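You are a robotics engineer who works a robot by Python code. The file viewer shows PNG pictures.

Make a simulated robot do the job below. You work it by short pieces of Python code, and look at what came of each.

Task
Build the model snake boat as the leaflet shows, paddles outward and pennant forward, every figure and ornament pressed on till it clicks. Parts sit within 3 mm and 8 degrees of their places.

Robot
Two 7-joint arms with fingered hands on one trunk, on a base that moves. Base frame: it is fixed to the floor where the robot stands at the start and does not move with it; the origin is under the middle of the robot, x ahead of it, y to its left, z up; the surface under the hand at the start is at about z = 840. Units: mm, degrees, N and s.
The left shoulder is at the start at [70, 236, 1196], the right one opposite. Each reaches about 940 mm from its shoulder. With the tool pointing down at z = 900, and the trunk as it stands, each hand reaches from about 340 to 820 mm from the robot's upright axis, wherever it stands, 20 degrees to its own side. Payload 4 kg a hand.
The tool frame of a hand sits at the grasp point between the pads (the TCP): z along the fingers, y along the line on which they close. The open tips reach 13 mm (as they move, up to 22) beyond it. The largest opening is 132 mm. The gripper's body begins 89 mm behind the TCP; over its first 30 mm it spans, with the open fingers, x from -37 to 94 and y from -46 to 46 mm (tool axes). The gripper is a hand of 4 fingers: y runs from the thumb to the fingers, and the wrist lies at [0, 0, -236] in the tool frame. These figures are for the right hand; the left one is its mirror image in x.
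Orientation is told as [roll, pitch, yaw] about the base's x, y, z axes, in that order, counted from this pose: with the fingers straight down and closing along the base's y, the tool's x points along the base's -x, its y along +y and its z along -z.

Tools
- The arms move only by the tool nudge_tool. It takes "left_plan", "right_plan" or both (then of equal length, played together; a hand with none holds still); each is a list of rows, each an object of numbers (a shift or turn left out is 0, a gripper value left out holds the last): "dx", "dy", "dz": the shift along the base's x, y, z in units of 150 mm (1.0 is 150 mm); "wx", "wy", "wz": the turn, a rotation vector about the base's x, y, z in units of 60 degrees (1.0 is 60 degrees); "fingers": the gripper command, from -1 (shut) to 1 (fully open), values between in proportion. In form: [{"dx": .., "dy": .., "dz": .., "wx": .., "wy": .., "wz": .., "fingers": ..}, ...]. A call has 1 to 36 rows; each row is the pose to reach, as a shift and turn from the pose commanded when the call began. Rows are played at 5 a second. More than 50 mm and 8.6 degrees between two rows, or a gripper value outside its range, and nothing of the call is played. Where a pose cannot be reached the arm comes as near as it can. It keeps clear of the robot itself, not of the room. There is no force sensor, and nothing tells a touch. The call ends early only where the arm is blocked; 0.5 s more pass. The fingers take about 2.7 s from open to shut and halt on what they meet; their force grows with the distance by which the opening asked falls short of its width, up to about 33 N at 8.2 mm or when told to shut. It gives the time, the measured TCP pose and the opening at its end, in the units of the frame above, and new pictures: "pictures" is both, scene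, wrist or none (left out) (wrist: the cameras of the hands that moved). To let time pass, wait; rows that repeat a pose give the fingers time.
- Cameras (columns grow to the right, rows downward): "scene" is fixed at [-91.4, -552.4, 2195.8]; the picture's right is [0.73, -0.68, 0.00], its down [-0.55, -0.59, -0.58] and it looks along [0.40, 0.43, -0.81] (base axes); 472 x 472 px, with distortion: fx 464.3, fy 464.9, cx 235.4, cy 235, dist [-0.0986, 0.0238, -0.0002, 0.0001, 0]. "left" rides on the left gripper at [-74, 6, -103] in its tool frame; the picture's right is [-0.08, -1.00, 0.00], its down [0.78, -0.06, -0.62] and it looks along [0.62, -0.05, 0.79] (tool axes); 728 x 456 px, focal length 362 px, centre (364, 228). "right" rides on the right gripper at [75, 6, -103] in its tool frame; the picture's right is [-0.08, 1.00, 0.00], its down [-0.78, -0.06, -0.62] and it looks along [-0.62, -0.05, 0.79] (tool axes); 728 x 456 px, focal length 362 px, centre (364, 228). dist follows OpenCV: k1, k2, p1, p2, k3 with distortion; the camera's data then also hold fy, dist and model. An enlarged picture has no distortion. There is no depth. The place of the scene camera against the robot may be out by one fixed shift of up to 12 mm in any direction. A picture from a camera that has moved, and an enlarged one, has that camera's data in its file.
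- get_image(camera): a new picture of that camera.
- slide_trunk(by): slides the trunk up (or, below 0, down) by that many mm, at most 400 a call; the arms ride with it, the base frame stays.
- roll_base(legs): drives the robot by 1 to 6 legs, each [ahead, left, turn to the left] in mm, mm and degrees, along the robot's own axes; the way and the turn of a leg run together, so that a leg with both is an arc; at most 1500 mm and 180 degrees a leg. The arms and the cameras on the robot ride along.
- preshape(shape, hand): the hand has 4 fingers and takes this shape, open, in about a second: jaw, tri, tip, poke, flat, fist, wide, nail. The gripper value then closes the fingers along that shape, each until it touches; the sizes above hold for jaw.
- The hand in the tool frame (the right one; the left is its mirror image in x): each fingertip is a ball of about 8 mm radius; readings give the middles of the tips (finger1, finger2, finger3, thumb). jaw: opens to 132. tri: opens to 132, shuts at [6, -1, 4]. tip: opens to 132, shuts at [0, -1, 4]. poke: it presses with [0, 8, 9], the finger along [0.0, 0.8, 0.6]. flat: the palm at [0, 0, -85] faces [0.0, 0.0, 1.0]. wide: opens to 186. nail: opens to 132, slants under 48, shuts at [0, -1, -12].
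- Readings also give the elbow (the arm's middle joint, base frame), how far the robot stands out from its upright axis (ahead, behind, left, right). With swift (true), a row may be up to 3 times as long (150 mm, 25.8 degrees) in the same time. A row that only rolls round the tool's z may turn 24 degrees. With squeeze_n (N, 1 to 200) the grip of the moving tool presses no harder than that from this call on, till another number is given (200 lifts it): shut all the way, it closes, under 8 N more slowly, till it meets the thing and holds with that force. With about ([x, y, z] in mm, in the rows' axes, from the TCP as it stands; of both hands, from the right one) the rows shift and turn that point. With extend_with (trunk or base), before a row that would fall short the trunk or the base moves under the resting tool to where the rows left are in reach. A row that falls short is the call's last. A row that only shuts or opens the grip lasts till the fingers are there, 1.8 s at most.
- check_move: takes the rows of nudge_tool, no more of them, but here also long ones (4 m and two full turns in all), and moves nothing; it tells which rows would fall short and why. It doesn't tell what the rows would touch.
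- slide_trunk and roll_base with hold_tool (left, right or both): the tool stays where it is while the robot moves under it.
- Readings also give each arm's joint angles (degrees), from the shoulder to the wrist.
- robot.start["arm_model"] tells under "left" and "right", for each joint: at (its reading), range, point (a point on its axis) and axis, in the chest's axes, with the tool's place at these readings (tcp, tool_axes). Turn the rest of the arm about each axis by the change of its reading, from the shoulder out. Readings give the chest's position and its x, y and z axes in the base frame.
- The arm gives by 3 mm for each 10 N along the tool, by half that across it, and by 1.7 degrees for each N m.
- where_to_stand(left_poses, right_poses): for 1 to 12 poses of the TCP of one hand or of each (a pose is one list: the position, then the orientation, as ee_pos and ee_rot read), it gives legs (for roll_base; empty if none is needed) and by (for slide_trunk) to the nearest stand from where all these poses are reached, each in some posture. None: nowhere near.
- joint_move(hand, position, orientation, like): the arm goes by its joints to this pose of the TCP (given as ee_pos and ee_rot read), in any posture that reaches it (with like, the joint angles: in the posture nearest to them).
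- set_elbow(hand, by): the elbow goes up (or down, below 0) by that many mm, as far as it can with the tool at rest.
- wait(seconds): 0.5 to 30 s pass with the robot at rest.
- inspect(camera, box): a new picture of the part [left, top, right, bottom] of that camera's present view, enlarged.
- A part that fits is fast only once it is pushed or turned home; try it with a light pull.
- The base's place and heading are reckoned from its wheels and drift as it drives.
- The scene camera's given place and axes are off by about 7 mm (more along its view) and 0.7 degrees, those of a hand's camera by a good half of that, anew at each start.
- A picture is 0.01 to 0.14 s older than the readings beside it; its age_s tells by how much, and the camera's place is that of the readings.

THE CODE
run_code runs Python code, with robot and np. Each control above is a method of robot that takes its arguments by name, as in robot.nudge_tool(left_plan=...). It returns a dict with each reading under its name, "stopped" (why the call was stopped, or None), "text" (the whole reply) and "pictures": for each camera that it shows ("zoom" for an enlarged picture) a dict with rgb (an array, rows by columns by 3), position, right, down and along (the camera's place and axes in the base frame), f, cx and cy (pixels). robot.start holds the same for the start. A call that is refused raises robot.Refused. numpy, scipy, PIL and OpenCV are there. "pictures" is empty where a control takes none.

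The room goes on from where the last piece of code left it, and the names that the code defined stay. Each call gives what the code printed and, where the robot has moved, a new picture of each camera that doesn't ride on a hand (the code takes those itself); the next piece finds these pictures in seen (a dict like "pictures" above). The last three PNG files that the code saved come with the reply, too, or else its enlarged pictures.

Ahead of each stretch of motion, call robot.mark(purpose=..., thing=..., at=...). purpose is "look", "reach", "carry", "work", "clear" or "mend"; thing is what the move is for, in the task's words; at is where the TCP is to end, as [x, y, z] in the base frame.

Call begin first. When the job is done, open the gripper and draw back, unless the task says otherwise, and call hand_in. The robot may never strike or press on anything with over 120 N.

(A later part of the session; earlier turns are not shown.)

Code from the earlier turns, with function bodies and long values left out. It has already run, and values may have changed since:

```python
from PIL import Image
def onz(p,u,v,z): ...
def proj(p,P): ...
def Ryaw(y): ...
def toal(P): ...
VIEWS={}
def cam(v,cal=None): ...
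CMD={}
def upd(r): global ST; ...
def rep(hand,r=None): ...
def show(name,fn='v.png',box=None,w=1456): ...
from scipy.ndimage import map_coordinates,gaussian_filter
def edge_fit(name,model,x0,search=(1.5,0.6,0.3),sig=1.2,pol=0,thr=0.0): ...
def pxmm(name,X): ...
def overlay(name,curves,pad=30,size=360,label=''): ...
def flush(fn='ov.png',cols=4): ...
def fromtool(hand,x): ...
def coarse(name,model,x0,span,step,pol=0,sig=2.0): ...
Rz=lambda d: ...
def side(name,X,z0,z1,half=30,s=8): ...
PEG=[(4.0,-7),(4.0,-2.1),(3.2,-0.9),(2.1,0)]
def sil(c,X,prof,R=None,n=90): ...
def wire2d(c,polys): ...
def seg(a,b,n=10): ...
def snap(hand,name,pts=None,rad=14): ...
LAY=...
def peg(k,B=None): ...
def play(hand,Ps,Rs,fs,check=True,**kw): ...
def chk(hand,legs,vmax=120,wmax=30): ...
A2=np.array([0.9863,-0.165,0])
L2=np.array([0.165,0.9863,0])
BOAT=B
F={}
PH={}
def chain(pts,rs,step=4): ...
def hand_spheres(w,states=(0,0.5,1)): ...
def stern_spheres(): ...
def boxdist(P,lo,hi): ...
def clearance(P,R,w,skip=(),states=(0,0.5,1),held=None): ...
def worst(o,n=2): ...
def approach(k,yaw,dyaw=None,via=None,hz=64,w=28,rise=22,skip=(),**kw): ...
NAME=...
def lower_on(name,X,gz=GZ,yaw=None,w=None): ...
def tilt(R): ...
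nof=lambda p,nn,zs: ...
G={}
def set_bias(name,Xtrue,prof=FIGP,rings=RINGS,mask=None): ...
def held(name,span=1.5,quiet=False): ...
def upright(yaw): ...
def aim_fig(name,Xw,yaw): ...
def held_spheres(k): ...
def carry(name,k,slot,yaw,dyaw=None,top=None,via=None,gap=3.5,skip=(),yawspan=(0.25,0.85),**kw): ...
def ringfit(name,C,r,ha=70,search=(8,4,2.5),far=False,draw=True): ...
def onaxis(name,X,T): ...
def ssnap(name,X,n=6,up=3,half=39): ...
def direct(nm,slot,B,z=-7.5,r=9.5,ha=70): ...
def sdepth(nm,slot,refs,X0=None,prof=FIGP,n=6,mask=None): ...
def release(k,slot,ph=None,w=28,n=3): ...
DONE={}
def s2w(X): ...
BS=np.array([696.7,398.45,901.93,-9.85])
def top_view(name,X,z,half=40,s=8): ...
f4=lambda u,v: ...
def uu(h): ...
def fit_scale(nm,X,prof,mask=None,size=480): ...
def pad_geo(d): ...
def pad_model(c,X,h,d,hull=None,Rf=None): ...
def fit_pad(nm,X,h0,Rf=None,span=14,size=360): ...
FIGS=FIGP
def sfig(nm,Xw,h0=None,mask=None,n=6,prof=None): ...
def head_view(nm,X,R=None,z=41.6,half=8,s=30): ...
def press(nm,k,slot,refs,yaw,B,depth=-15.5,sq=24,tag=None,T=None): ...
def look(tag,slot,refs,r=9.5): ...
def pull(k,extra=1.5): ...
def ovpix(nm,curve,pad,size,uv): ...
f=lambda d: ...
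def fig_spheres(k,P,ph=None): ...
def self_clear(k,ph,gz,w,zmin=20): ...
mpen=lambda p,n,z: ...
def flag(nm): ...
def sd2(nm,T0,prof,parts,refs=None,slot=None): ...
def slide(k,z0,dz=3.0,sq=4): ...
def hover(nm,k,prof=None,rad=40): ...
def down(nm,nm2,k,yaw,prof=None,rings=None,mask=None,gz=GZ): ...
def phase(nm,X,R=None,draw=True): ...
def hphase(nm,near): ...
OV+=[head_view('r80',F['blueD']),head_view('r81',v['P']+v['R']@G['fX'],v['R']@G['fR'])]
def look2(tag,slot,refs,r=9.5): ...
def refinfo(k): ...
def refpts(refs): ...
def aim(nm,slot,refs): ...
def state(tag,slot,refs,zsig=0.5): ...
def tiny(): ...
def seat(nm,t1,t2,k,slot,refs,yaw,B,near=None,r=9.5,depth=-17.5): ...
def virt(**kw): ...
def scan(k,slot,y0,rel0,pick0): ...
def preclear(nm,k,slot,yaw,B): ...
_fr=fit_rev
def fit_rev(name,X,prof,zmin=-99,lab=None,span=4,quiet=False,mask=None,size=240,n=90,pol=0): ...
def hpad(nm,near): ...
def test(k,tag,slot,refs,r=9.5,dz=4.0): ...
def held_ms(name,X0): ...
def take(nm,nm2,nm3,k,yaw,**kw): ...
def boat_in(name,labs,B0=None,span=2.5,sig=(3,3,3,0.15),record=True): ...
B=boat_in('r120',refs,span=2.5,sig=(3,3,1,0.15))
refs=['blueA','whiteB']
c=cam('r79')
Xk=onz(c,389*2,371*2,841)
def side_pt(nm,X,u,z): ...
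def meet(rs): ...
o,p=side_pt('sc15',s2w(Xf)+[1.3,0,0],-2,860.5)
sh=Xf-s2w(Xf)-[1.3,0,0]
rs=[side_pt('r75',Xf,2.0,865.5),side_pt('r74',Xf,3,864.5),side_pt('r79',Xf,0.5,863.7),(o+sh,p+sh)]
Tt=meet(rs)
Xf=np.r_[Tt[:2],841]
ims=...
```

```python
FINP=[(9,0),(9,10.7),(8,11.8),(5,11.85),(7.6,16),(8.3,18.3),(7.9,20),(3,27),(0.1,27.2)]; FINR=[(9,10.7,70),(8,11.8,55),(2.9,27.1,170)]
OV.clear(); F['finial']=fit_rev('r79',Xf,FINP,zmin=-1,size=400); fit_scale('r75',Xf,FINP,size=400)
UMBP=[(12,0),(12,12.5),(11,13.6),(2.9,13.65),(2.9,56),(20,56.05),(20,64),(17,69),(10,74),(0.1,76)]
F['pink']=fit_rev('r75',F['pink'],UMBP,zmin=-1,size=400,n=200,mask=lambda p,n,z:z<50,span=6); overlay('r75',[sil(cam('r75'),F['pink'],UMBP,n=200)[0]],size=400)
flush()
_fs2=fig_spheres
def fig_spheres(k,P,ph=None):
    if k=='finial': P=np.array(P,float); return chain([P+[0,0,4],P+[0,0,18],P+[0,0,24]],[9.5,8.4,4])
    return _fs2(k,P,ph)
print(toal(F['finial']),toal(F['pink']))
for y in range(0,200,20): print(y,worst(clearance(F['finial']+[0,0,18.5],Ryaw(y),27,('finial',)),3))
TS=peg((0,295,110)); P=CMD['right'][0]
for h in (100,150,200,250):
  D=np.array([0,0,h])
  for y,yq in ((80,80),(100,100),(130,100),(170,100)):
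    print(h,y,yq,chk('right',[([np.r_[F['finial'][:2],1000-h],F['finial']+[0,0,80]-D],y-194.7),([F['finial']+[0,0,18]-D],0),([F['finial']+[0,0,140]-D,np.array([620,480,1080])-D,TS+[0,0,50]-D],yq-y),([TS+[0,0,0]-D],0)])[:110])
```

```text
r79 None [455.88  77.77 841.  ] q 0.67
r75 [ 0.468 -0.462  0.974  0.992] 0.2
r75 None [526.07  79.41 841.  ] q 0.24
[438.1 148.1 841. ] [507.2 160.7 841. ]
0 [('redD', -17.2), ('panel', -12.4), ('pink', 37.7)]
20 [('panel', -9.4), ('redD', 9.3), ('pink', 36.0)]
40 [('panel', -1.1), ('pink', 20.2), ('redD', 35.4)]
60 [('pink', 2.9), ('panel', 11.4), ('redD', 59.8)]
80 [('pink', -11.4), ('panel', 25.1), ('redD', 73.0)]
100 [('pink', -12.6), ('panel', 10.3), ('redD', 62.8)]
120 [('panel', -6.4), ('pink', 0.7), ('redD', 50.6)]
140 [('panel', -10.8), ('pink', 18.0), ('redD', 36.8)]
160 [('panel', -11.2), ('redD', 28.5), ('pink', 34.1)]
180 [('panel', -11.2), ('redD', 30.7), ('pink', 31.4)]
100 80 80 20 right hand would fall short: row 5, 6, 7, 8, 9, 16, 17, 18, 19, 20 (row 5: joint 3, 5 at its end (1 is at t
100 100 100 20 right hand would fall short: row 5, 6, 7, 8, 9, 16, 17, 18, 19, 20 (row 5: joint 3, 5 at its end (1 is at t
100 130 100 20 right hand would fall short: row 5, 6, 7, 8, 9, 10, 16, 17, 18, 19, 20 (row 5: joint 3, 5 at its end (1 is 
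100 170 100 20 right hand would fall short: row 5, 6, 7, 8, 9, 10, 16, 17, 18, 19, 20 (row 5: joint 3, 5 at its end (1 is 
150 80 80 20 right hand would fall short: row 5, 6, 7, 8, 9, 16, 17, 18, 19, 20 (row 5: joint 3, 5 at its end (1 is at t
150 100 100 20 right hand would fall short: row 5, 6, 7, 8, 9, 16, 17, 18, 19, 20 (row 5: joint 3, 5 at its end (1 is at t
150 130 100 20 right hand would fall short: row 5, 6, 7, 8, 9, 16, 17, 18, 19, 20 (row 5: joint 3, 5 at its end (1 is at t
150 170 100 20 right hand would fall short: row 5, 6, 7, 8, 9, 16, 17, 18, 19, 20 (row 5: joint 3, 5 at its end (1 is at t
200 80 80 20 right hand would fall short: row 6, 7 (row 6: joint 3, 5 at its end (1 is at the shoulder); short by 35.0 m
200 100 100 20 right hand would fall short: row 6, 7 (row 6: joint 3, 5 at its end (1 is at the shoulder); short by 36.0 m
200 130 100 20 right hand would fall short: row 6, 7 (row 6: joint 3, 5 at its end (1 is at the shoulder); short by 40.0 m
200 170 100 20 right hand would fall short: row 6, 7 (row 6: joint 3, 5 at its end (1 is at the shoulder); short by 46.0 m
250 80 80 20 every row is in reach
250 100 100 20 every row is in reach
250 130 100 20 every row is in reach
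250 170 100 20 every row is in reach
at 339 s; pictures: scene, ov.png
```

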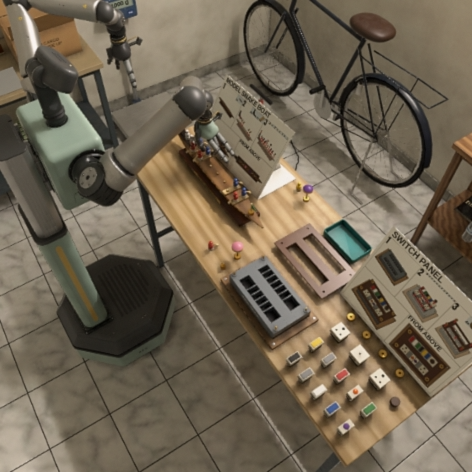

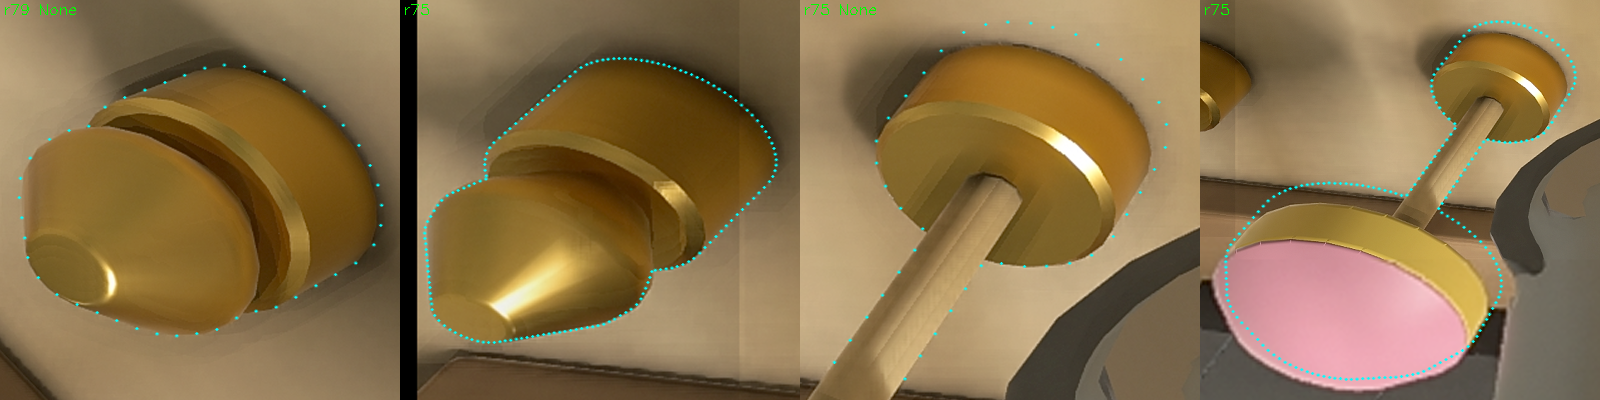

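```python
for nm,pts in [('r79',[(0,150),(260,438)]),('r75',[(10,533),(290,562)])]:
    print(nm,'foot',[toal(onz(cam(nm),u*2,v*2,841))[:2] for u,v in pts])
for z in (850,853,856):
  for nm,pts in [('r79',[(0,188),(230,445)]),('r75',[(0,560),(100,570)])]:
    print(nm,'plate top',z,[toal(onz(cam(nm),u*2,v*2,z))[:2] for u,v in pts])
for z in (880,890,900):
  for nm,pts in [('r79',[(0,475),(255,700)]),('r75',[(10,700),(270,733)])]:
    print(nm,'box top',z,[toal(onz(cam(nm),u*2,v*2,z))[:2] for u,v in pts])
print('bolts',[toal(meet([(cam(n)['position'],onz(cam(n),u*2,v*2,800)) for n,(u,v) in p])) for p in ([('r74',(88,667)),('r75',(8,788))],)], toal(onz(cam('r79'),168*2,752*2,910)))
Xk=F['pink']-[1.5,1.5,0]
Image.fromarray(np.hstack([side(n,Xk,830,930,half=25,s=8)[:790] for n in ('r75','r74','r79')]+[side('sc15',s2w(Xk)+[1.3,0,0],830-13.8,930-13.8,half=25,s=8)[:790]])).save('s.png')
```

```text
r79 foot [array([422.6, 110.3]), array([508.5, 105.3])]
r75 foot [array([405.5, 111.4]), array([495.1, 111.1])]
r79 plate top 850 [array([429.2, 111.6]), array([503.7, 104.7])]
r75 plate top 850 [array([407.2, 108. ]), array([437.6, 107.8])]
r79 plate top 853 [array([429.5, 114.7]), array([502.6, 108. ])]
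r75 plate top 853 [array([410.8, 111.8]), array([440.7, 111.7])]
r79 plate top 856 [array([429.7, 117.8]), array([501.5, 111.2])]
r75 plate top 856 [array([414.4, 115.7]), array([443.7, 115.5])]
r79 box top 880 [array([478.9,  78.9]), array([573.8,  67.2])]
r75 box top 880 [array([417.2,  73.8]), array([496.6,  64.8])]
r79 box top 890 [array([476.1,  94.1]), array([563.9,  83.2])]
r75 box top 890 [array([431. ,  91.8]), array([504.7,  83.4])]
r79 box top 900 [array([473.3, 109.2]), array([554. ,  99.3])]
r75 box top 900 [array([444.7, 109.7]), array([512.8, 102. ])]
bolts [array([439.4,  79.6, 910.9])] [554.2  75.9 910. ]
at 339 s; pictures: s.png
```

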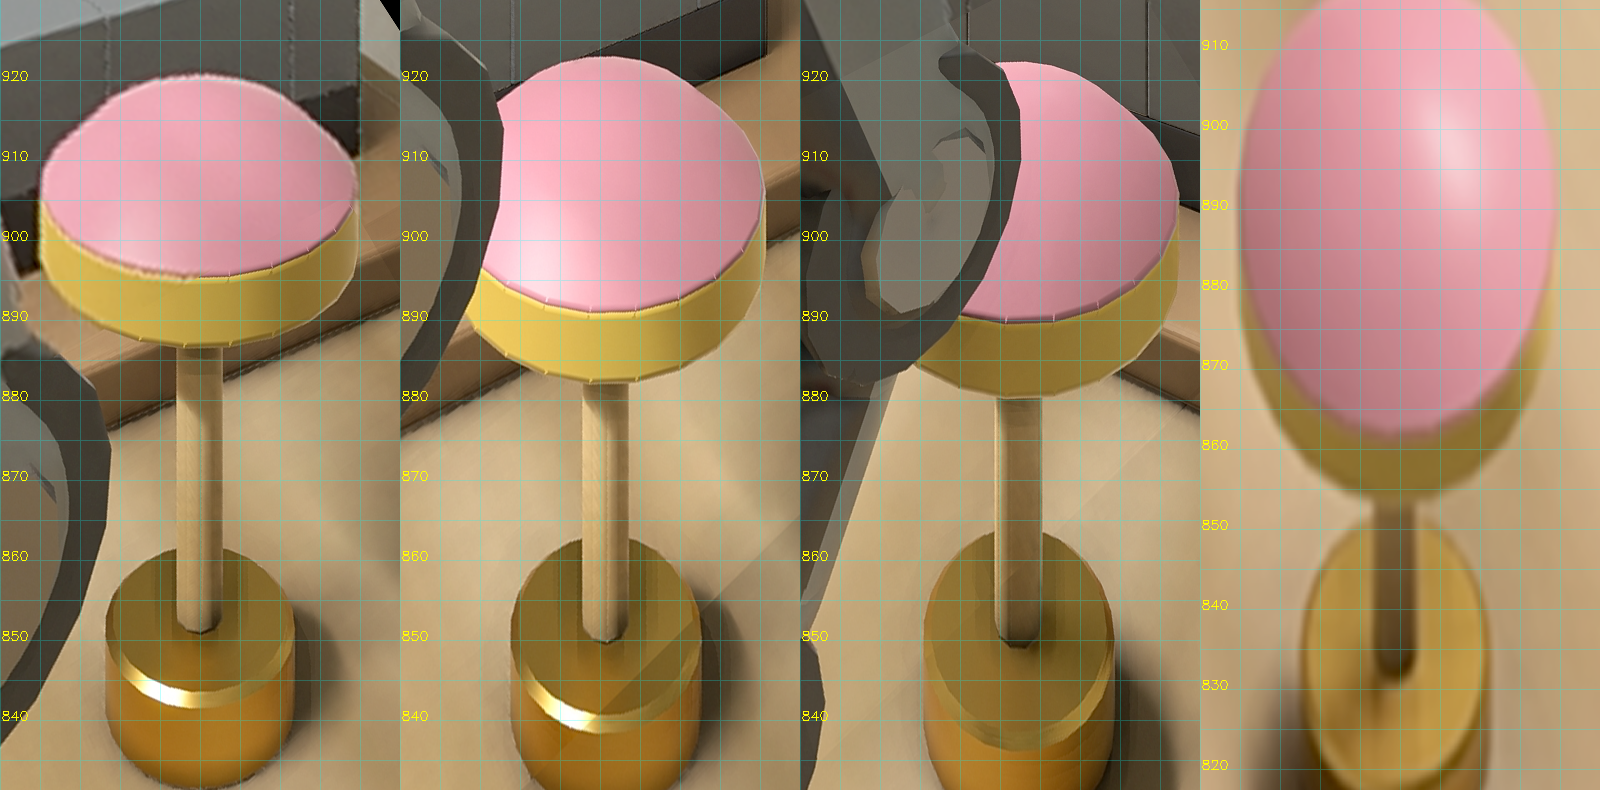

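```python
UMBP=[(12,0),(12,10.8),(11,12),(2.9,12.05),(2.9,56.5),(20,56.55),(20,65.3),(16,70.5),(8,75.5),(0.1,76.8)]
F['pink']=fit_rev('r75',Xk,UMBP,zmin=-1,size=400,n=200,span=2); OV.clear()
_cl=clearance
def clearance(P,R,w,skip=(),states=(0,0.5,1),held=None):
    out=_cl(P,R,w,skip,states,held); Hs=hand_spheres(w,states)
    if held is not None: Hs=np.vstack([Hs,held])
    W=P+Hs[:,:3]@R.T; Q=np.c_[W@A2,W@L2,W[:,2]]-np.r_[ALOFF,0]; r_=Hs[:,3]
    out['panel']=min((boxdist(Q,np.array(a),np.array(b))-r_).min() for a,b in [([400,-170,841],[585,112,853]),([425,-150,841],[570,97,892]),([434,75,841],[444,85,912]),([549,71,841],[559,81,912])])
    return out
ALOFF=np.zeros(2)
for y in list(range(20,75,5))+[120,130,140,150,160,170]: print(y,worst(clearance(F['finial']+[0,0,18.5],Ryaw(y),27,('finial',)),3))
print()
for y in (135,140,145,150,190,195): print('redD',y,worst(clearance(F['redD']+[0,0,22],Ryaw(y),27,('finial','redD')),3))
print()
for y in range(-100,200,20): print('pink',y,worst(clearance(F['pink']+[0,0,17],Ryaw(y),34,('finial','redD','pink')),3))
```

```text
r75 None [523.74  76.73 841.  ] q 0.46
20 [('panel', 2.0), ('redD', 9.3), ('pink', 32.6)]
25 [('panel', 3.9), ('redD', 15.7), ('pink', 28.8)]
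30 [('panel', 6.2), ('redD', 22.3), ('pink', 24.9)]
35 [('panel', 8.7), ('pink', 20.8), ('redD', 28.9)]
40 [('panel', 11.4), ('pink', 16.7), ('redD', 35.4)]
45 [('pink', 12.4), ('panel', 14.5), ('redD', 42.0)]
50 [('pink', 8.1), ('panel', 17.6), ('redD', 48.2)]
55 [('pink', 3.7), ('panel', 19.5), ('redD', 54.1)]
60 [('pink', -0.6), ('panel', 21.4), ('redD', 59.8)]
65 [('pink', -4.7), ('panel', 23.5), ('redD', 65.2)]
70 [('pink', -8.3), ('panel', 25.6), ('redD', 70.5)]
120 [('panel', -1.4), ('pink', 0.9), ('redD', 50.6)]
130 [('panel', -6.5), ('pink', 9.6), ('redD', 43.4)]
140 [('panel', -9.1), ('pink', 18.1), ('redD', 36.8)]
150 [('panel', -11.8), ('pink', 26.2), ('redD', 31.5)]
160 [('panel', -11.0), ('redD', 28.5), ('pink', 33.8)]
170 [('panel', -11.0), ('redD', 28.2), ('pink', 33.5)]

redD 135 [('panel', 32.0), ('pink', 40.6), ('hull', 93.9)]
redD 140 [('panel', 29.4), ('pink', 40.6), ('hull', 90.7)]
redD 145 [('panel', 27.5), ('pink', 35.1), ('hull', 88.0)]
redD 150 [('panel', 26.2), ('pink', 29.6), ('hull', 85.7)]
redD 190 [('pink', -9.9), ('panel', 26.0), ('hull', 82.6)]
redD 195 [('pink', -10.2), ('panel', 27.2), ('hull', 79.4)]

pink -100 [('hull', -9.5), ('panel', 17.5), ('plinth', 61.0)]
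pink -80 [('hull', -9.0), ('plinth', 29.8), ('panel', 30.3)]
pink -60 [('hull', -9.2), ('plinth', 9.3), ('panel', 19.7)]
pink -40 [('hull', 7.7), ('panel', 8.9), ('plinth', 11.5)]
pink -20 [('panel', 3.6), ('plinth', 25.4), ('hull', 38.2)]
pink 0 [('panel', 3.5), ('plinth', 55.5), ('hull', 63.8)]
pink 20 [('panel', 8.5), ('hull', 71.9), ('plinth', 81.7)]
pink 40 [('panel', 19.0), ('hull', 60.4), ('pennant', 90.9)]
pink 60 [('panel', 29.8), ('hull', 42.7), ('pennant', 85.1)]
pink 80 [('panel', 18.8), ('hull', 28.7), ('pennant', 85.3)]
pink 100 [('panel', -5.8), ('hull', 25.3), ('plinth', 76.6)]
pink 120 [('panel', -10.5), ('hull', 33.9), ('plinth', 67.6)]
pink 140 [('panel', -11.0), ('hull', 47.7), ('plinth', 66.7)]
pink 160 [('panel', -11.0), ('hull', 60.6), ('plinth', 74.3)]
pink 180 [('panel', -11.0), ('hull', 49.8), ('pennant', 55.3)]
at 339 s; pictures: none, as the robot has not moved
```

```python
P=CMD['right'][0]; Ff=F['finial']
for h in (210,230,250):
    D=np.array([0,0,h]); up=lambda X,z:X+[0,0,z]-D
    legs=[([np.array([560,270,1020])-D,up(Ff,70)],42-194.7),([up(Ff,18)],0),([up(Ff,90),np.array([560,300,1040])-D,up(TS,50)],28),([up(TS,0)],0)]
    print(h,chk('right',legs,vmax=200)[:200])
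    legs2=[([np.array([560,300,1020])-D,up(F['redD'],70)],144-194.7),([up(F['redD'],20)],0),([up(F['redD'],90),up(peg('b3n'),60)],-178),([up(peg('b3n'),0)],0),([up(peg('b3n'),60),up(F['pink'],110)],99),([up(F['pink'],16)],0),([up(F['pink'],110),up(peg('pin'),100)],15),([up(peg('pin'),0)],0)]
    print(h,chk('right',legs2,vmax=200,wmax=45)[:200])
```

```text
210 13 every row is in reach
210 18 every row is in reach
230 13 every row is in reach
230 18 every row is in reach
250 13 every row is in reach
250 18 every row is in reach
at 339 s; pictures: scene
```

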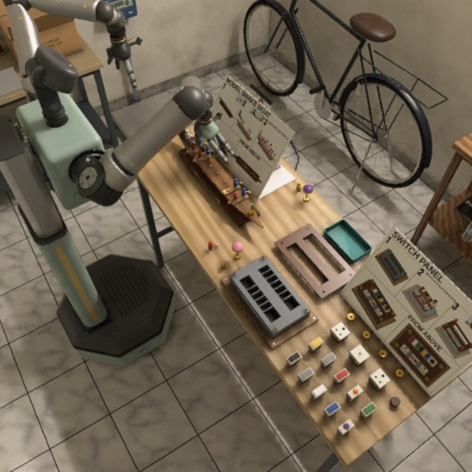

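```python
robot.mark(purpose='reach',thing=NAME['finial'],at=[float(q) for q in F['finial']+[0,0,18.5]])
r=robot.slide_trunk(by=230); upd(r); print(r['text'][:600])
CMD['right']=(CMD['right'][0]+[0,0,230],CMD['right'][1]); rep('right'); print(NAME)
snap('right','r123','all'); show('r123',w=1200)
```

```text
time_s: 342.4
left_ee_pos: [669.1, 885.8, 1331.5]
left_ee_rot: [-0.1, 0.1, -8.5]
left_width: 131.8
left_shape: tip
left_fingertips: [[-23.2, 102.3, -11.5], [-0.8, 74.2, 4.9], [23.7, 102.2, -11.7], [-0.4, -75.5, 3.6]]
left_joint angles: [-6.4, 141.6, 17.4, 121.2, -61.4, 44.9, -125.3]
left_elbow: [397.2, 1027.4, 1699.4]
right_ee_pos: [734.6, 474.2, 1160.8]
right_ee_rot: [2.4, -0.3, -165.2]
right_width: 24.2
right_shape: tip
right_fingertips: [[22.8, 102.5, -12.4], [-0.5, 22.3, 5.4], [-22.1, 102.1, -13.6], [0.1, -22.5, 3.9]]
right_joint angles: [122.4, 7.6, -128.4, 94.6, -56.5, 28.3, -119.1]
righ
right t 342.4 pos [ 734.6  474.2 1160.8] rot [2.4, -0.3, -165.2] w 24.2 meas-cmd [-2.2 -1.1 -1.5] q [122.4, 7.6, -128.4, 94.6, -56.5, 28.3, -119.1]  
{'redA': 'red rower', 'blueA': 'blue rower', 'whiteA': 'white helmsman', 'whiteB': 'white helmsman', 'redB': 'red rower', 'blueB': 'blue rower', 'redC': 'red rower', 'blueD': 'blue rower', 'redD': 'red rower', 'blueC': 'blue rower', 'pennant': 'pennant', 'pink': 'pink umbrella', 'finial': 'stern ornament', 'purple': 'purple umbrella', 'singer': 'yellow figure'}
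at 342 s; pictures: scene, v.png
```

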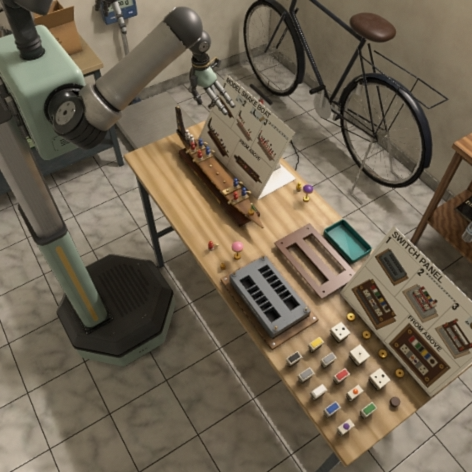

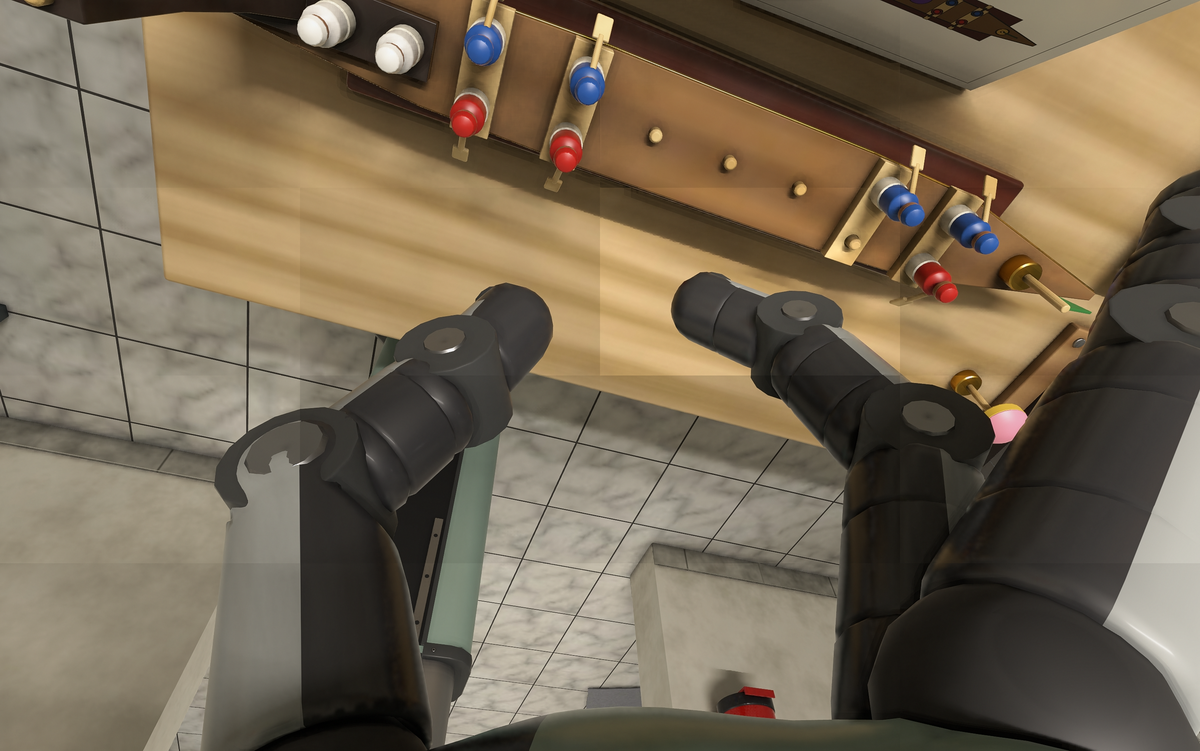

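```python
OV.clear(); ssnap('sc16',peg((0,260,50)),n=9)
T=peg((0,295,112),BS); X=fit_rev('sc16',T,PEG,zmin=-6.5,span=4,size=480); print(onaxis('sc16',X,T))
c=cam('sc16'); d=X-c['position']; n=Rz(BS[3])[:,0]; Q=c['position']+d*((BS[:3]-c['position'])@n)/(d@n); print((Q-BS[:3])@Rz(BS[3]))
overlay('sc16',[proj(c,[T,T-[0,0,30]])],size=480,pad=50)
for k in ['whiteA','whiteB']:
    T=peg(DONE[k],BS); X=_fr('sc16',T-[0,0,7.3],FIGS,zmin=-1,span=1.5,quiet=True,size=480); print(k,np.round(onaxis('sc16',X,T),2))
flush()
```

```text
sc16 None [ 747.15  687.5  1013.93] q 0.34
(np.float64(-1.0572383235565894), np.float64(1.0008945470513309), array(-0.88296281))
[1.18701056e-15 2.92847751e+02 1.12492955e+02]
whiteA [-6.56  1.    0.42]
whiteB [-6.49  1.   -0.03]
at 342 s; pictures: ov.png
```

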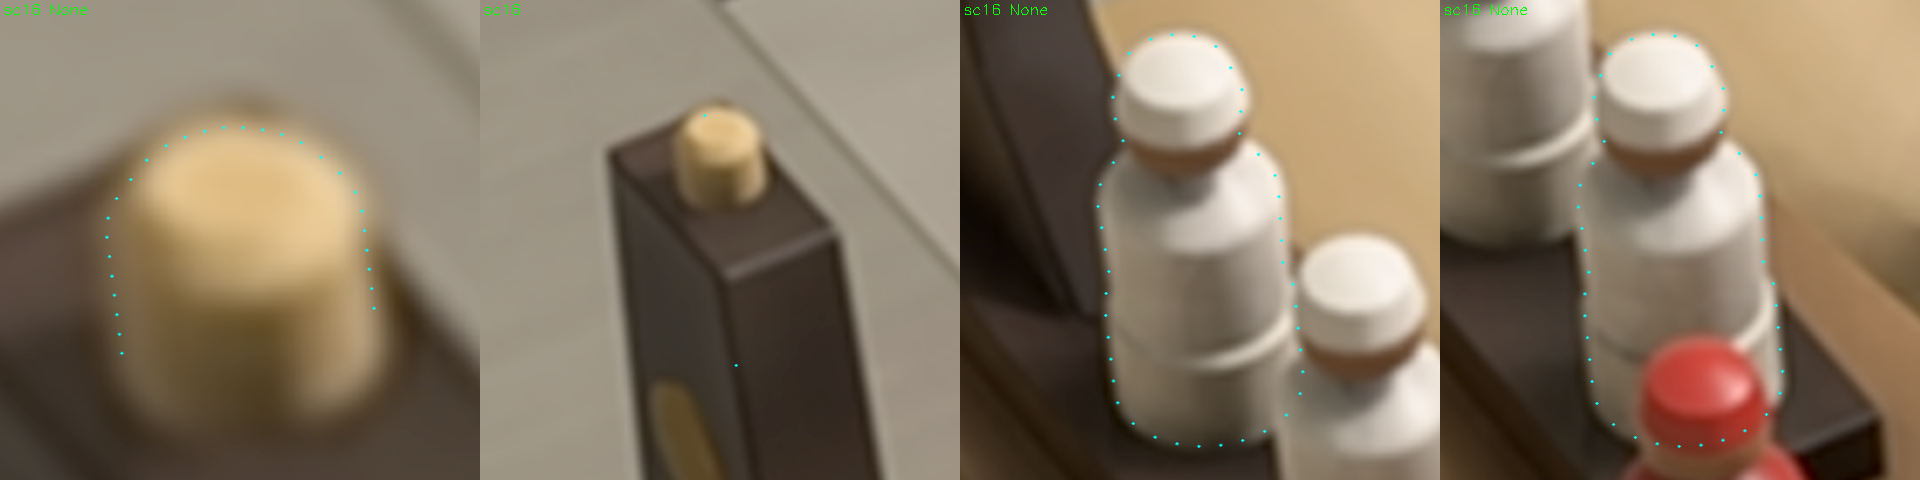

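```python
LAY['top']=(0,294.5,111)
y=42
approach('finial',y,dyaw=y-194.8,rise=0,via=[np.array([570,280,1035.]),np.array([465,100,945.])],hz=60,w=27,yawspan=(0.05,0.85))
X=hover('r124','finial',prof=FINP); fit_scale('r124',X,FINP); flush(); show('r124',w=1000)
```

```text
rows 26 clear [('pink', 21.3), ('finial', 24.7), ('panel', 29.7)]
right t 348.7 pos [455.3  78.6 900.5] rot [-0.1, -0.1, 42.1] w 26.8 meas-cmd [-1.8 -0.7 -1.7] q [83.0, 84.0, -124.5, 107.3, -49.8, -12.1, -31.5]  
r124 None [455.52  77.83 841.  ] q 0.65
moved [-0.4  0.1  0. ]
r124 [0.297 0.239 0.959 0.996] 0.27
at 349 s; pictures: scene, ov.png, v.png
```

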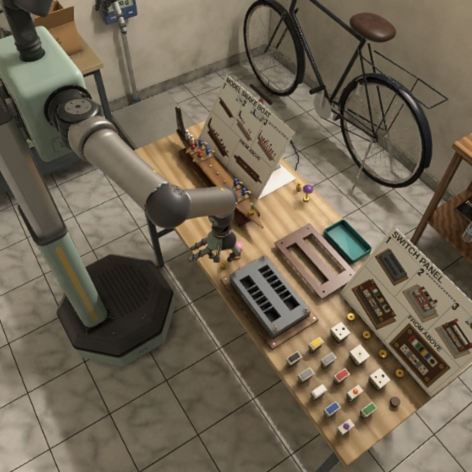

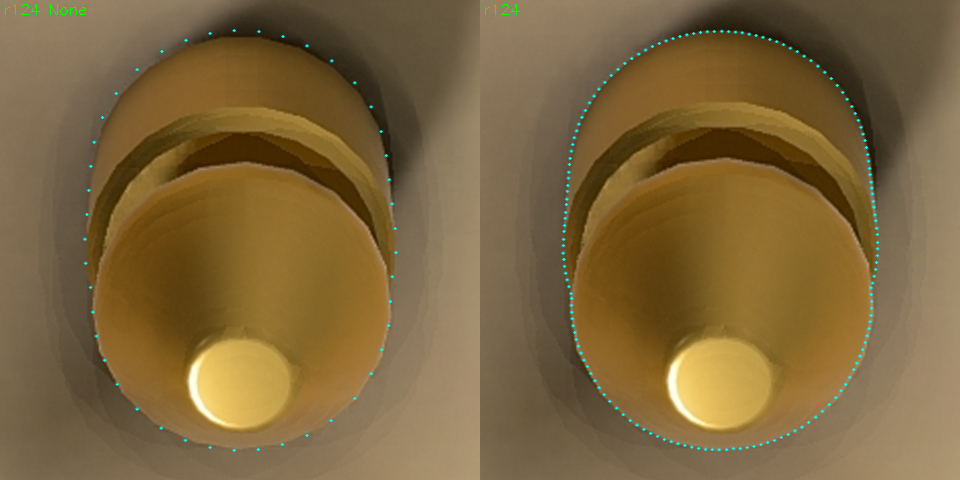

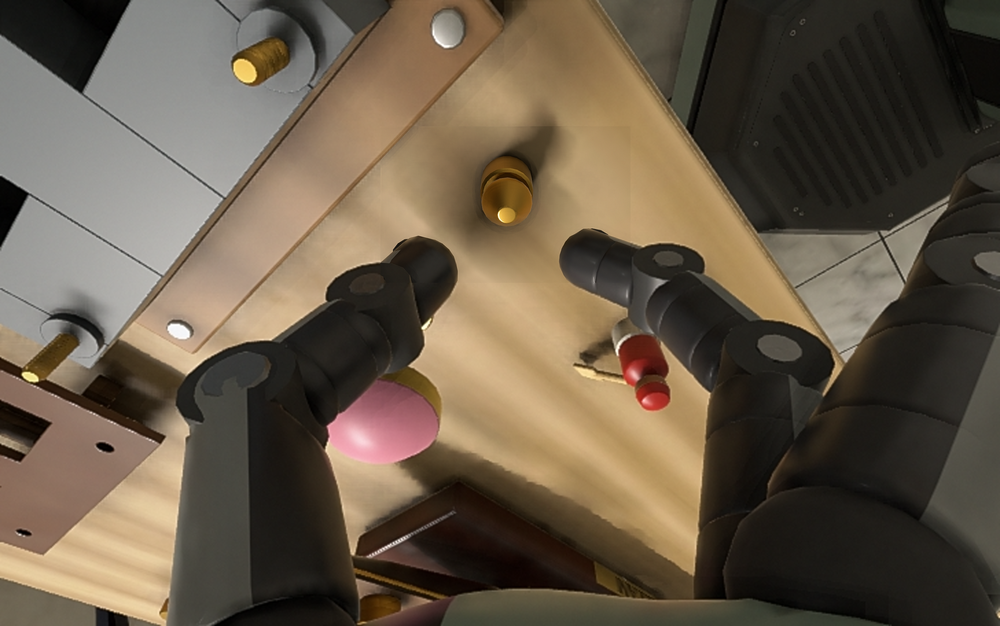

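```python
OV.clear()
Xb,rb,q=ringfit('r124',X+uu(42)*0.3,9,ha=70,search=(5,3,2)); print(Xb,rb,q); RR_=[]
for z,r,far,ha in [(10.3,9,False,75),(11.3,8,False,60),(17.6,8.3,False,75),(18,8.3,True,75),(26.2,2.8,True,175)]:
    Y,rr,q=ringfit('r124',Xb+[0,0,z],r,ha,far=far,search=(5,3,2)); a=onaxis('r124',Y,Xb); print(z,'z %.2f r %.2f lat %.2f q %.2f'%(a[0],rr*a[1],a[2],q))
OV[:]=OV[2:]; flush()
```

```text
[455.80157216  78.0863194  841.        ] 8.93335312641621 0.037583796656934204
10.3 z 10.46 r 8.91 lat 0.03 q 0.04
11.3 z 11.66 r 7.96 lat -0.02 q 0.01
17.6 z 16.92 r 8.31 lat -0.03 q 0.13
18 z 18.46 r 8.19 lat 0.00 q 0.04
26.2 z 26.57 r 2.71 lat -0.20 q 0.05
at 349 s; pictures: ov.png
```

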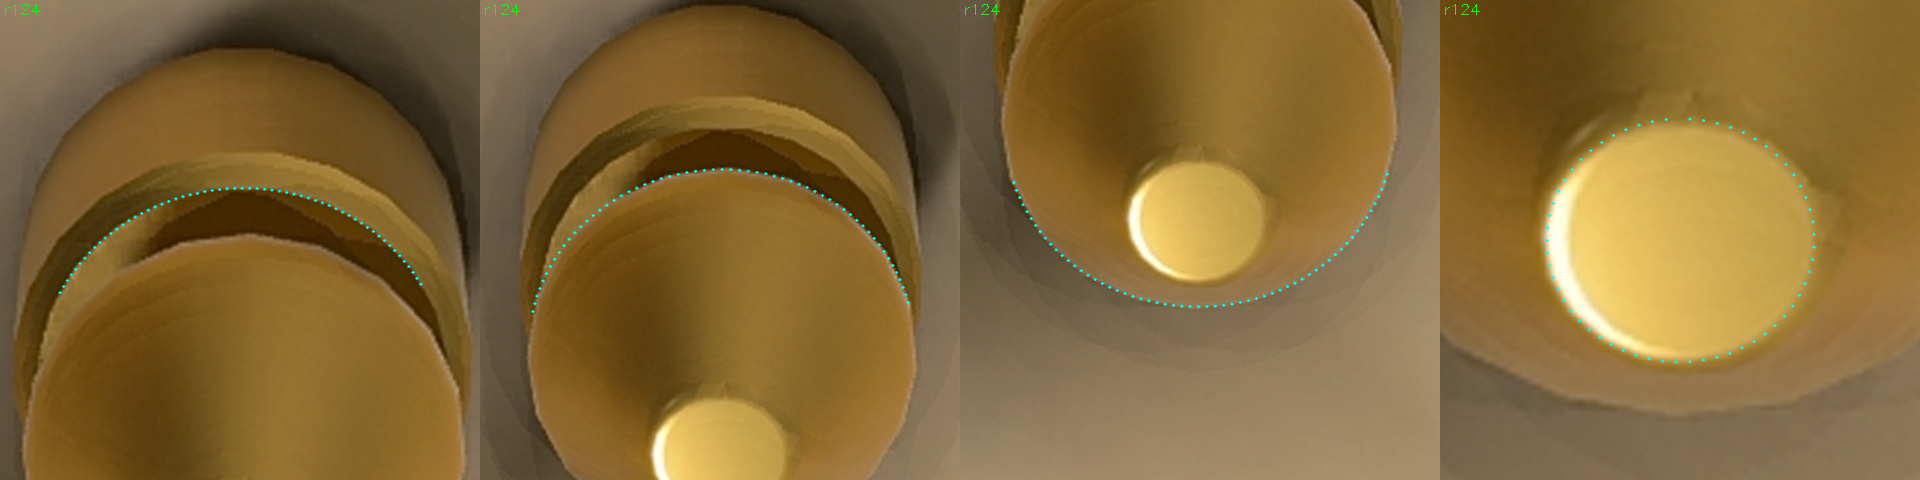

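```python
FINP=[(8.93,0),(8.93,10.5),(7.96,11.66),(5,11.7),(7.7,15.9),(8.3,17.1),(8.25,18.3),(3.1,26.1),(2.7,26.6),(0.1,26.65)]; FINR=[(8.92,10.46,68),(7.96,11.66,55),(8.31,16.92,60),(2.71,26.57,170)]
F['finial']=fit_rev('r124',Xb,FINP,zmin=-1,span=0); PH['finial']=None
mfin=lambda p,n,z:(z<7)|((z>15)&(n[:,1]>0.55))
take('r124','r125','r126','finial',42,prof=FINP,rings=FINR,mask=mfin,gz=18.6); flush()
```

```text
r124 None [455.78  78.09 841.  ] q 0.09
right t 350.2 pos [454.1  79.  860.9] rot [-0.1, -0.1, 42.1] w 26.8 meas-cmd [-1.9 -0.7 -1.2] q [77.2, 79.2, -126.2, 102.4, -42.0, -11.7, -31.8]  
r125 None [456.47  77.52 841.  ] q 0.70
bias [ 0.56  0.09 -1.18] [-0.02 -0.44] at [-0.81 -2.59 19.98]
right t 352.3 pos [454.2  79.  860.9] rot [-0.1, -0.1, 42.1] w 13.6 meas-cmd [-1.8 -0.7 -1.2] q [77.2, 79.2, -126.2, 102.4, -42.0, -11.7, -31.8]  
   tips [[23.3, 86.7, 1.1], [-0.1, 14.1, 4.5], [-22.8, 83.7, 1.1], [0.3, -13.7, 2.7]]
[np.float64(0.4), np.float64(0.37), np.float64(0.39), np.float64(0.37), np.float64(0.44), np.float64(0.47)]
r126 held at [-0.61 -0.03 18.09] axis tilt (tool x,y) [-0.49  2.22] q 0.45 world [454.71  79.29 842.89]
at 352 s; pictures: scene, ov.png
```

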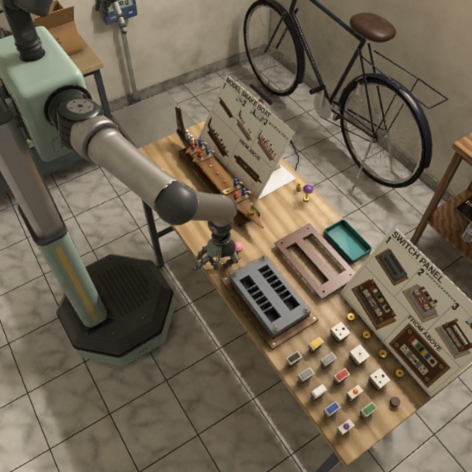

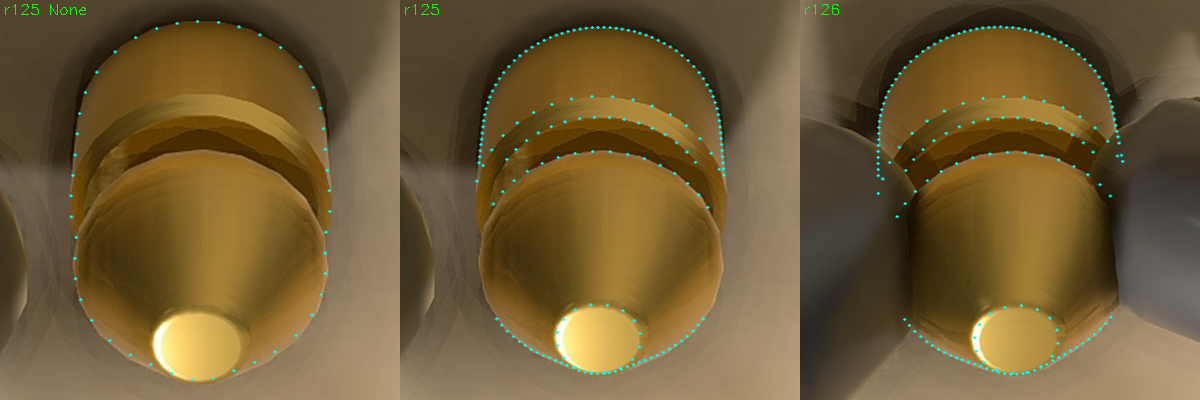

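```python
G['ph']=None
Tt=peg('top')
carry('r126','finial','top',75,top=1095,via=[np.array([490,200,985.]),np.array([640,480,1075.]),np.array([730,635,1095.])],gap=26,yawspan=(0.25,0.85))
snap('right','r127',[fromtool('right',G['X']-[0,0,12]),Tt,Tt-[0,10,30]]+refpts(['whiteA','whiteB']),rad=26); OV.clear(); held('r127')
Tq=fit_rev('r127',Tt,PEG,zmin=-6.5,span=4,size=400); print(Tq-Tt); flush(); show('r127',w=1200)
```

```text
rows 31 clear [('pink', 15.8), ('panel', 16.2), ('stern', 18.5)]
right t 359.8 pos [ 749.9  667.9 1071.4] rot [2.5, -0.1, 74.9] w 13.6 meas-cmd [-2.6 -1.9 -0.6] q [98.0, -18.1, -115.3, 57.2, -70.2, 23.6, -6.1]  
r127 held at [-0.6  -0.34 17.7 ] axis tilt (tool x,y) [-0.54  2.98] q 0.48 world [ 749.6   668.34 1053.24]
r127 None [ 751.24  668.52 1026.74] q 0.09
[ 0.41097818 -0.68382429  0.        ]
at 360 s; pictures: scene, ov.png, v.png
```

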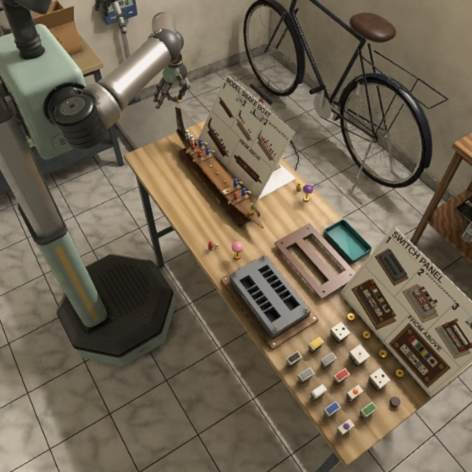

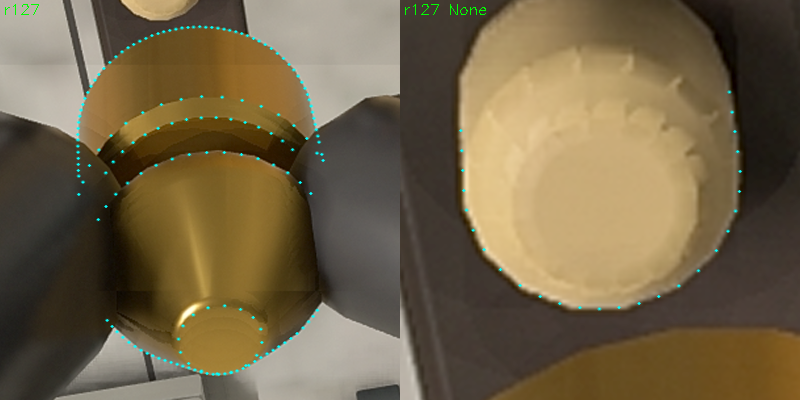

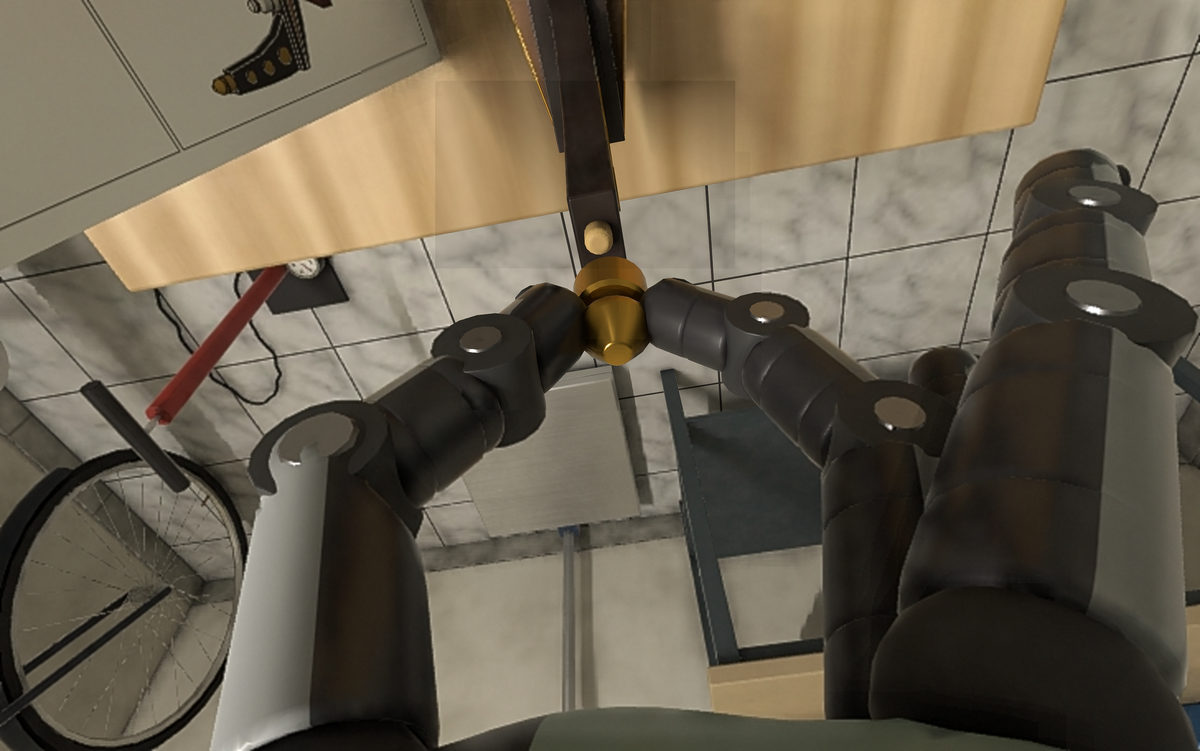

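```python
def post_polys(d):
    pw,xf,xl,dy=d; zt=-7.3
    P=[seg([-5,xf,zt],[5,xf,zt],10)]
    for s in(-1,1): P+=[seg([s*pw,xf+0.5,zt],[s*pw,xf+3.5,zt],5),seg([s*pw,xf-0.1,zt-1],[s*pw,xl,zt-50],25)]
    return [p+[dy,0,0] for p in P]
def fit_post(nm,T,d,free=False,yaw=None):
    c=cam(nm); Rb=Rz(BOAT[3]); k=pxmm(nm,T)
    if free: m=lambda x:wire2d(c,[T+p@Rz(BOAT[3]+x[4]).T for p in post_polys(x[:4])]); x0=np.r_[d,0]
    else: m=lambda x:wire2d(c,[T+[x[0],x[1],0]+p@Rz(BOAT[3]+yaw).T for p in post_polys(d)]); x0=coarse(nm,m,[0.,0],2.5,0.1)
    x,q,e=edge_fit(nm,m,x0,search=[1.0*k,0.5*k,0.3*k] if free else [0.5*k,0.3*k]); overlay(nm,[m(x)[0]],size=480,pad=20); print(nm,'post',np.round(x,2),round(q,2)); return x
OV.clear(); px=fit_post('r127',Tq,[6.9,-11,-18,0],free=True)
ssnap('sc17',peg((0,294,120)),n=6)
Ts=fit_rev('sc17',peg((0,292.85,112.5),BS),PEG,zmin=-6.5,span=1.5,size=480)
Xs=fit_rev('sc17',Ts+[-1.6,-0.2,26.5],FINP,zmin=-1,span=2,size=480,n=160,mask=lambda p,n,z:(z<8)|(z>20))
v=VIEWS['r127']; Xw=v['P']+v['R']@G['X']
def rel3(cs,Ts,Xs,ch,Tq,Xw):
    """peg moves along the hand ray; scene gives the offset across its own ray"""
    ds=(Xs-cs['position'])/np.linalg.norm(Xs-cs['position']); M=np.eye(3)-np.outer(ds,ds); dh=(Tq-ch['position'])/(Tq-ch['position'])[2]
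    a=M@dh; b=M@(Xw-Tq-(Xs-Ts)); t=(a@b)/(a@a); print('peg dz %.2f resid'%t,(b-a*t).round(2)); return Tq+dh*t
T3=rel3(cam('sc17'),Ts,Xs,cam('r127'),Tq,Xw); print(Xw-Tq,Xw-T3); flush()
```

```text
r127 post [  7.14 -11.53 -17.56  -0.14  -1.02] 0.16
sc17 None [ 746.66  686.61 1014.43] q 0.38
sc17 None [ 745.34  687.05 1040.93] q 0.07
peg dz -0.71 resid [ 0.14 -0.14 -0.05]
[-1.63764938 -0.18349782 26.49595754] [-1.72482109 -0.51305227 27.20812176]
at 360 s; pictures: ov.png
```

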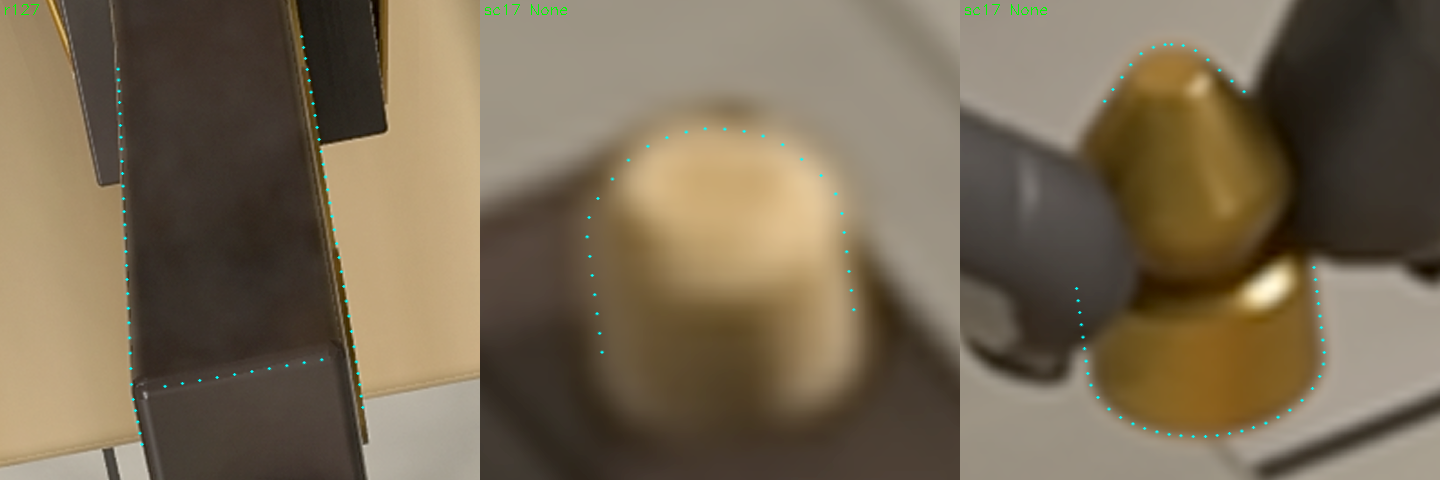

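```python
Pn,Rn=aim_fig('r127',T3,75); G.update(P0=Pn,R0=Rn,X0z=G['X'][2])
zs=[18,10,5,2.5]
play('right',[Pn+[0,0,z] for z in zs],[Rn]*len(zs),[None]*len(zs))
def topstate(nm,sn,zexp):
    snap('right',nm,[fromtool('right',G['X']-[0,0,12]),Tt-[0,10,30]],rad=26); OV.clear(); held(nm)
    x=fit_post(nm,Tq,px[:4],yaw=px[4]); Th=Tq+[x[0],x[1],0]; v=VIEWS[nm]; Xw=v['P']+v['R']@G['X']
    ssnap(sn,peg((0,294,120)),n=6); Xs=fit_rev(sn,Ts+[0,0,zexp],FINP,zmin=-1,span=2,size=480,n=160,mask=lambda p,n,z:(z<8)|(z>20),quiet=True)
    T3=rel3(cam(sn),Ts,Xs,cam(nm),Th,Xw); print('finial - peg',(Xw-Th).round(2),(Xw-T3).round(2),'scene on axis',np.round(onaxis(sn,Xs,Ts),2)); return T3
T3=topstate('r128','sc18',2.5); flush()
```

```text
right t 361.0 pos [ 753.4  667.9 1046. ] rot [2.8, -0.6, 74.8] w 13.6 meas-cmd [-0.9 -2.2 -1.3] q [95.2, -18.5, -116.8, 55.1, -68.2, 22.7, -7.0]  
r128 held at [-0.59 -0.34 17.78] axis tilt (tool x,y) [-0.74  2.91] q 0.49 world [ 752.88  668.7  1028.1 ]
r128 post [1.39 1.1 ] 0.42
peg dz -2.42 resid [ 0.66 -0.8  -0.37]
finial - peg [ 0.26 -0.92  1.36] [-0.05 -2.3   3.79] scene on axis [ 2.86  1.   -0.25]
at 361 s; pictures: scene, ov.png
```

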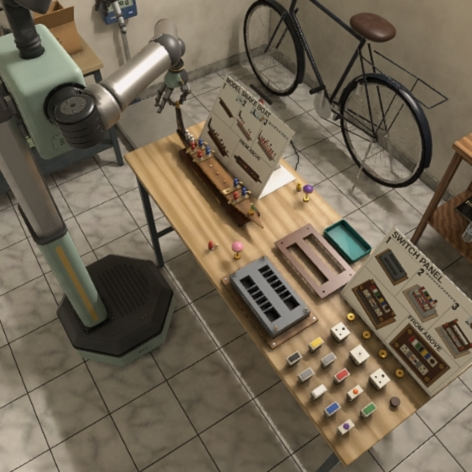

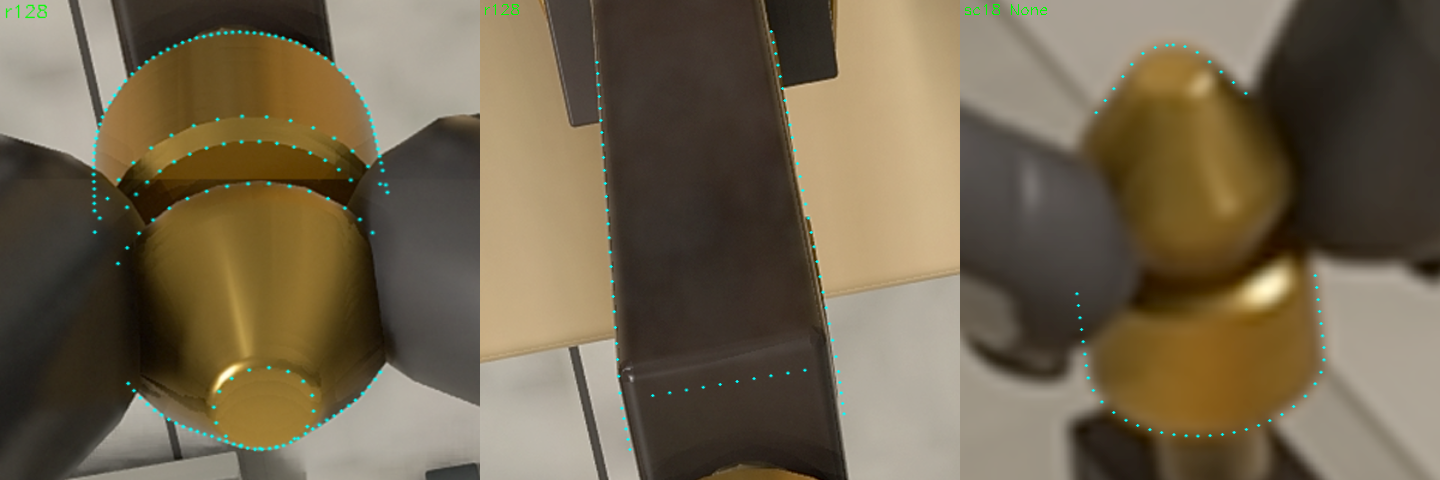

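```python
def fit_post2(nm,T,x0):
    c=cam(nm); k=pxmm(nm,T); m=lambda x:wire2d(c,[T+[x[0],x[1],0]+p@Rz(BOAT[3]+px[4]).T for p in post_polys(px[:4])])
    # front edge: strongest step along the post's middle line
    ls=np.arange(-16,-8.5,0.02); W_=T+[x0[0],x0[1],0]+np.array([[[a,l,-7.3] for l in ls] for a in np.linspace(-4,4,17)])@Rz(BOAT[3]+px[4]).T
    uv=proj(c,W_.reshape(-1,3)); g=map_coordinates(c['rgb'].mean(2),[uv[:,1],uv[:,0]],order=1).reshape(17,-1).mean(0); d=np.gradient(gaussian_filter(g,6)); return ls[d.argmax()],g[::25].round()
print(fit_post2('r127',Tq,[0,0])); print(fit_post2('r128',Tq,[1.15,0]))
```

```text
(np.float64(-11.500000000000096), array([28., 28., 28., 28., 27., 26., 26., 29., 38., 44., 45., 44., 44.,
       43., 43.]))
(np.float64(-12.140000000000082), array([27., 27., 27., 27., 27., 28., 31., 35., 40., 34., 32., 32., 32.,
       31., 31.]))
at 361 s; pictures: none, as the robot has not moved
```

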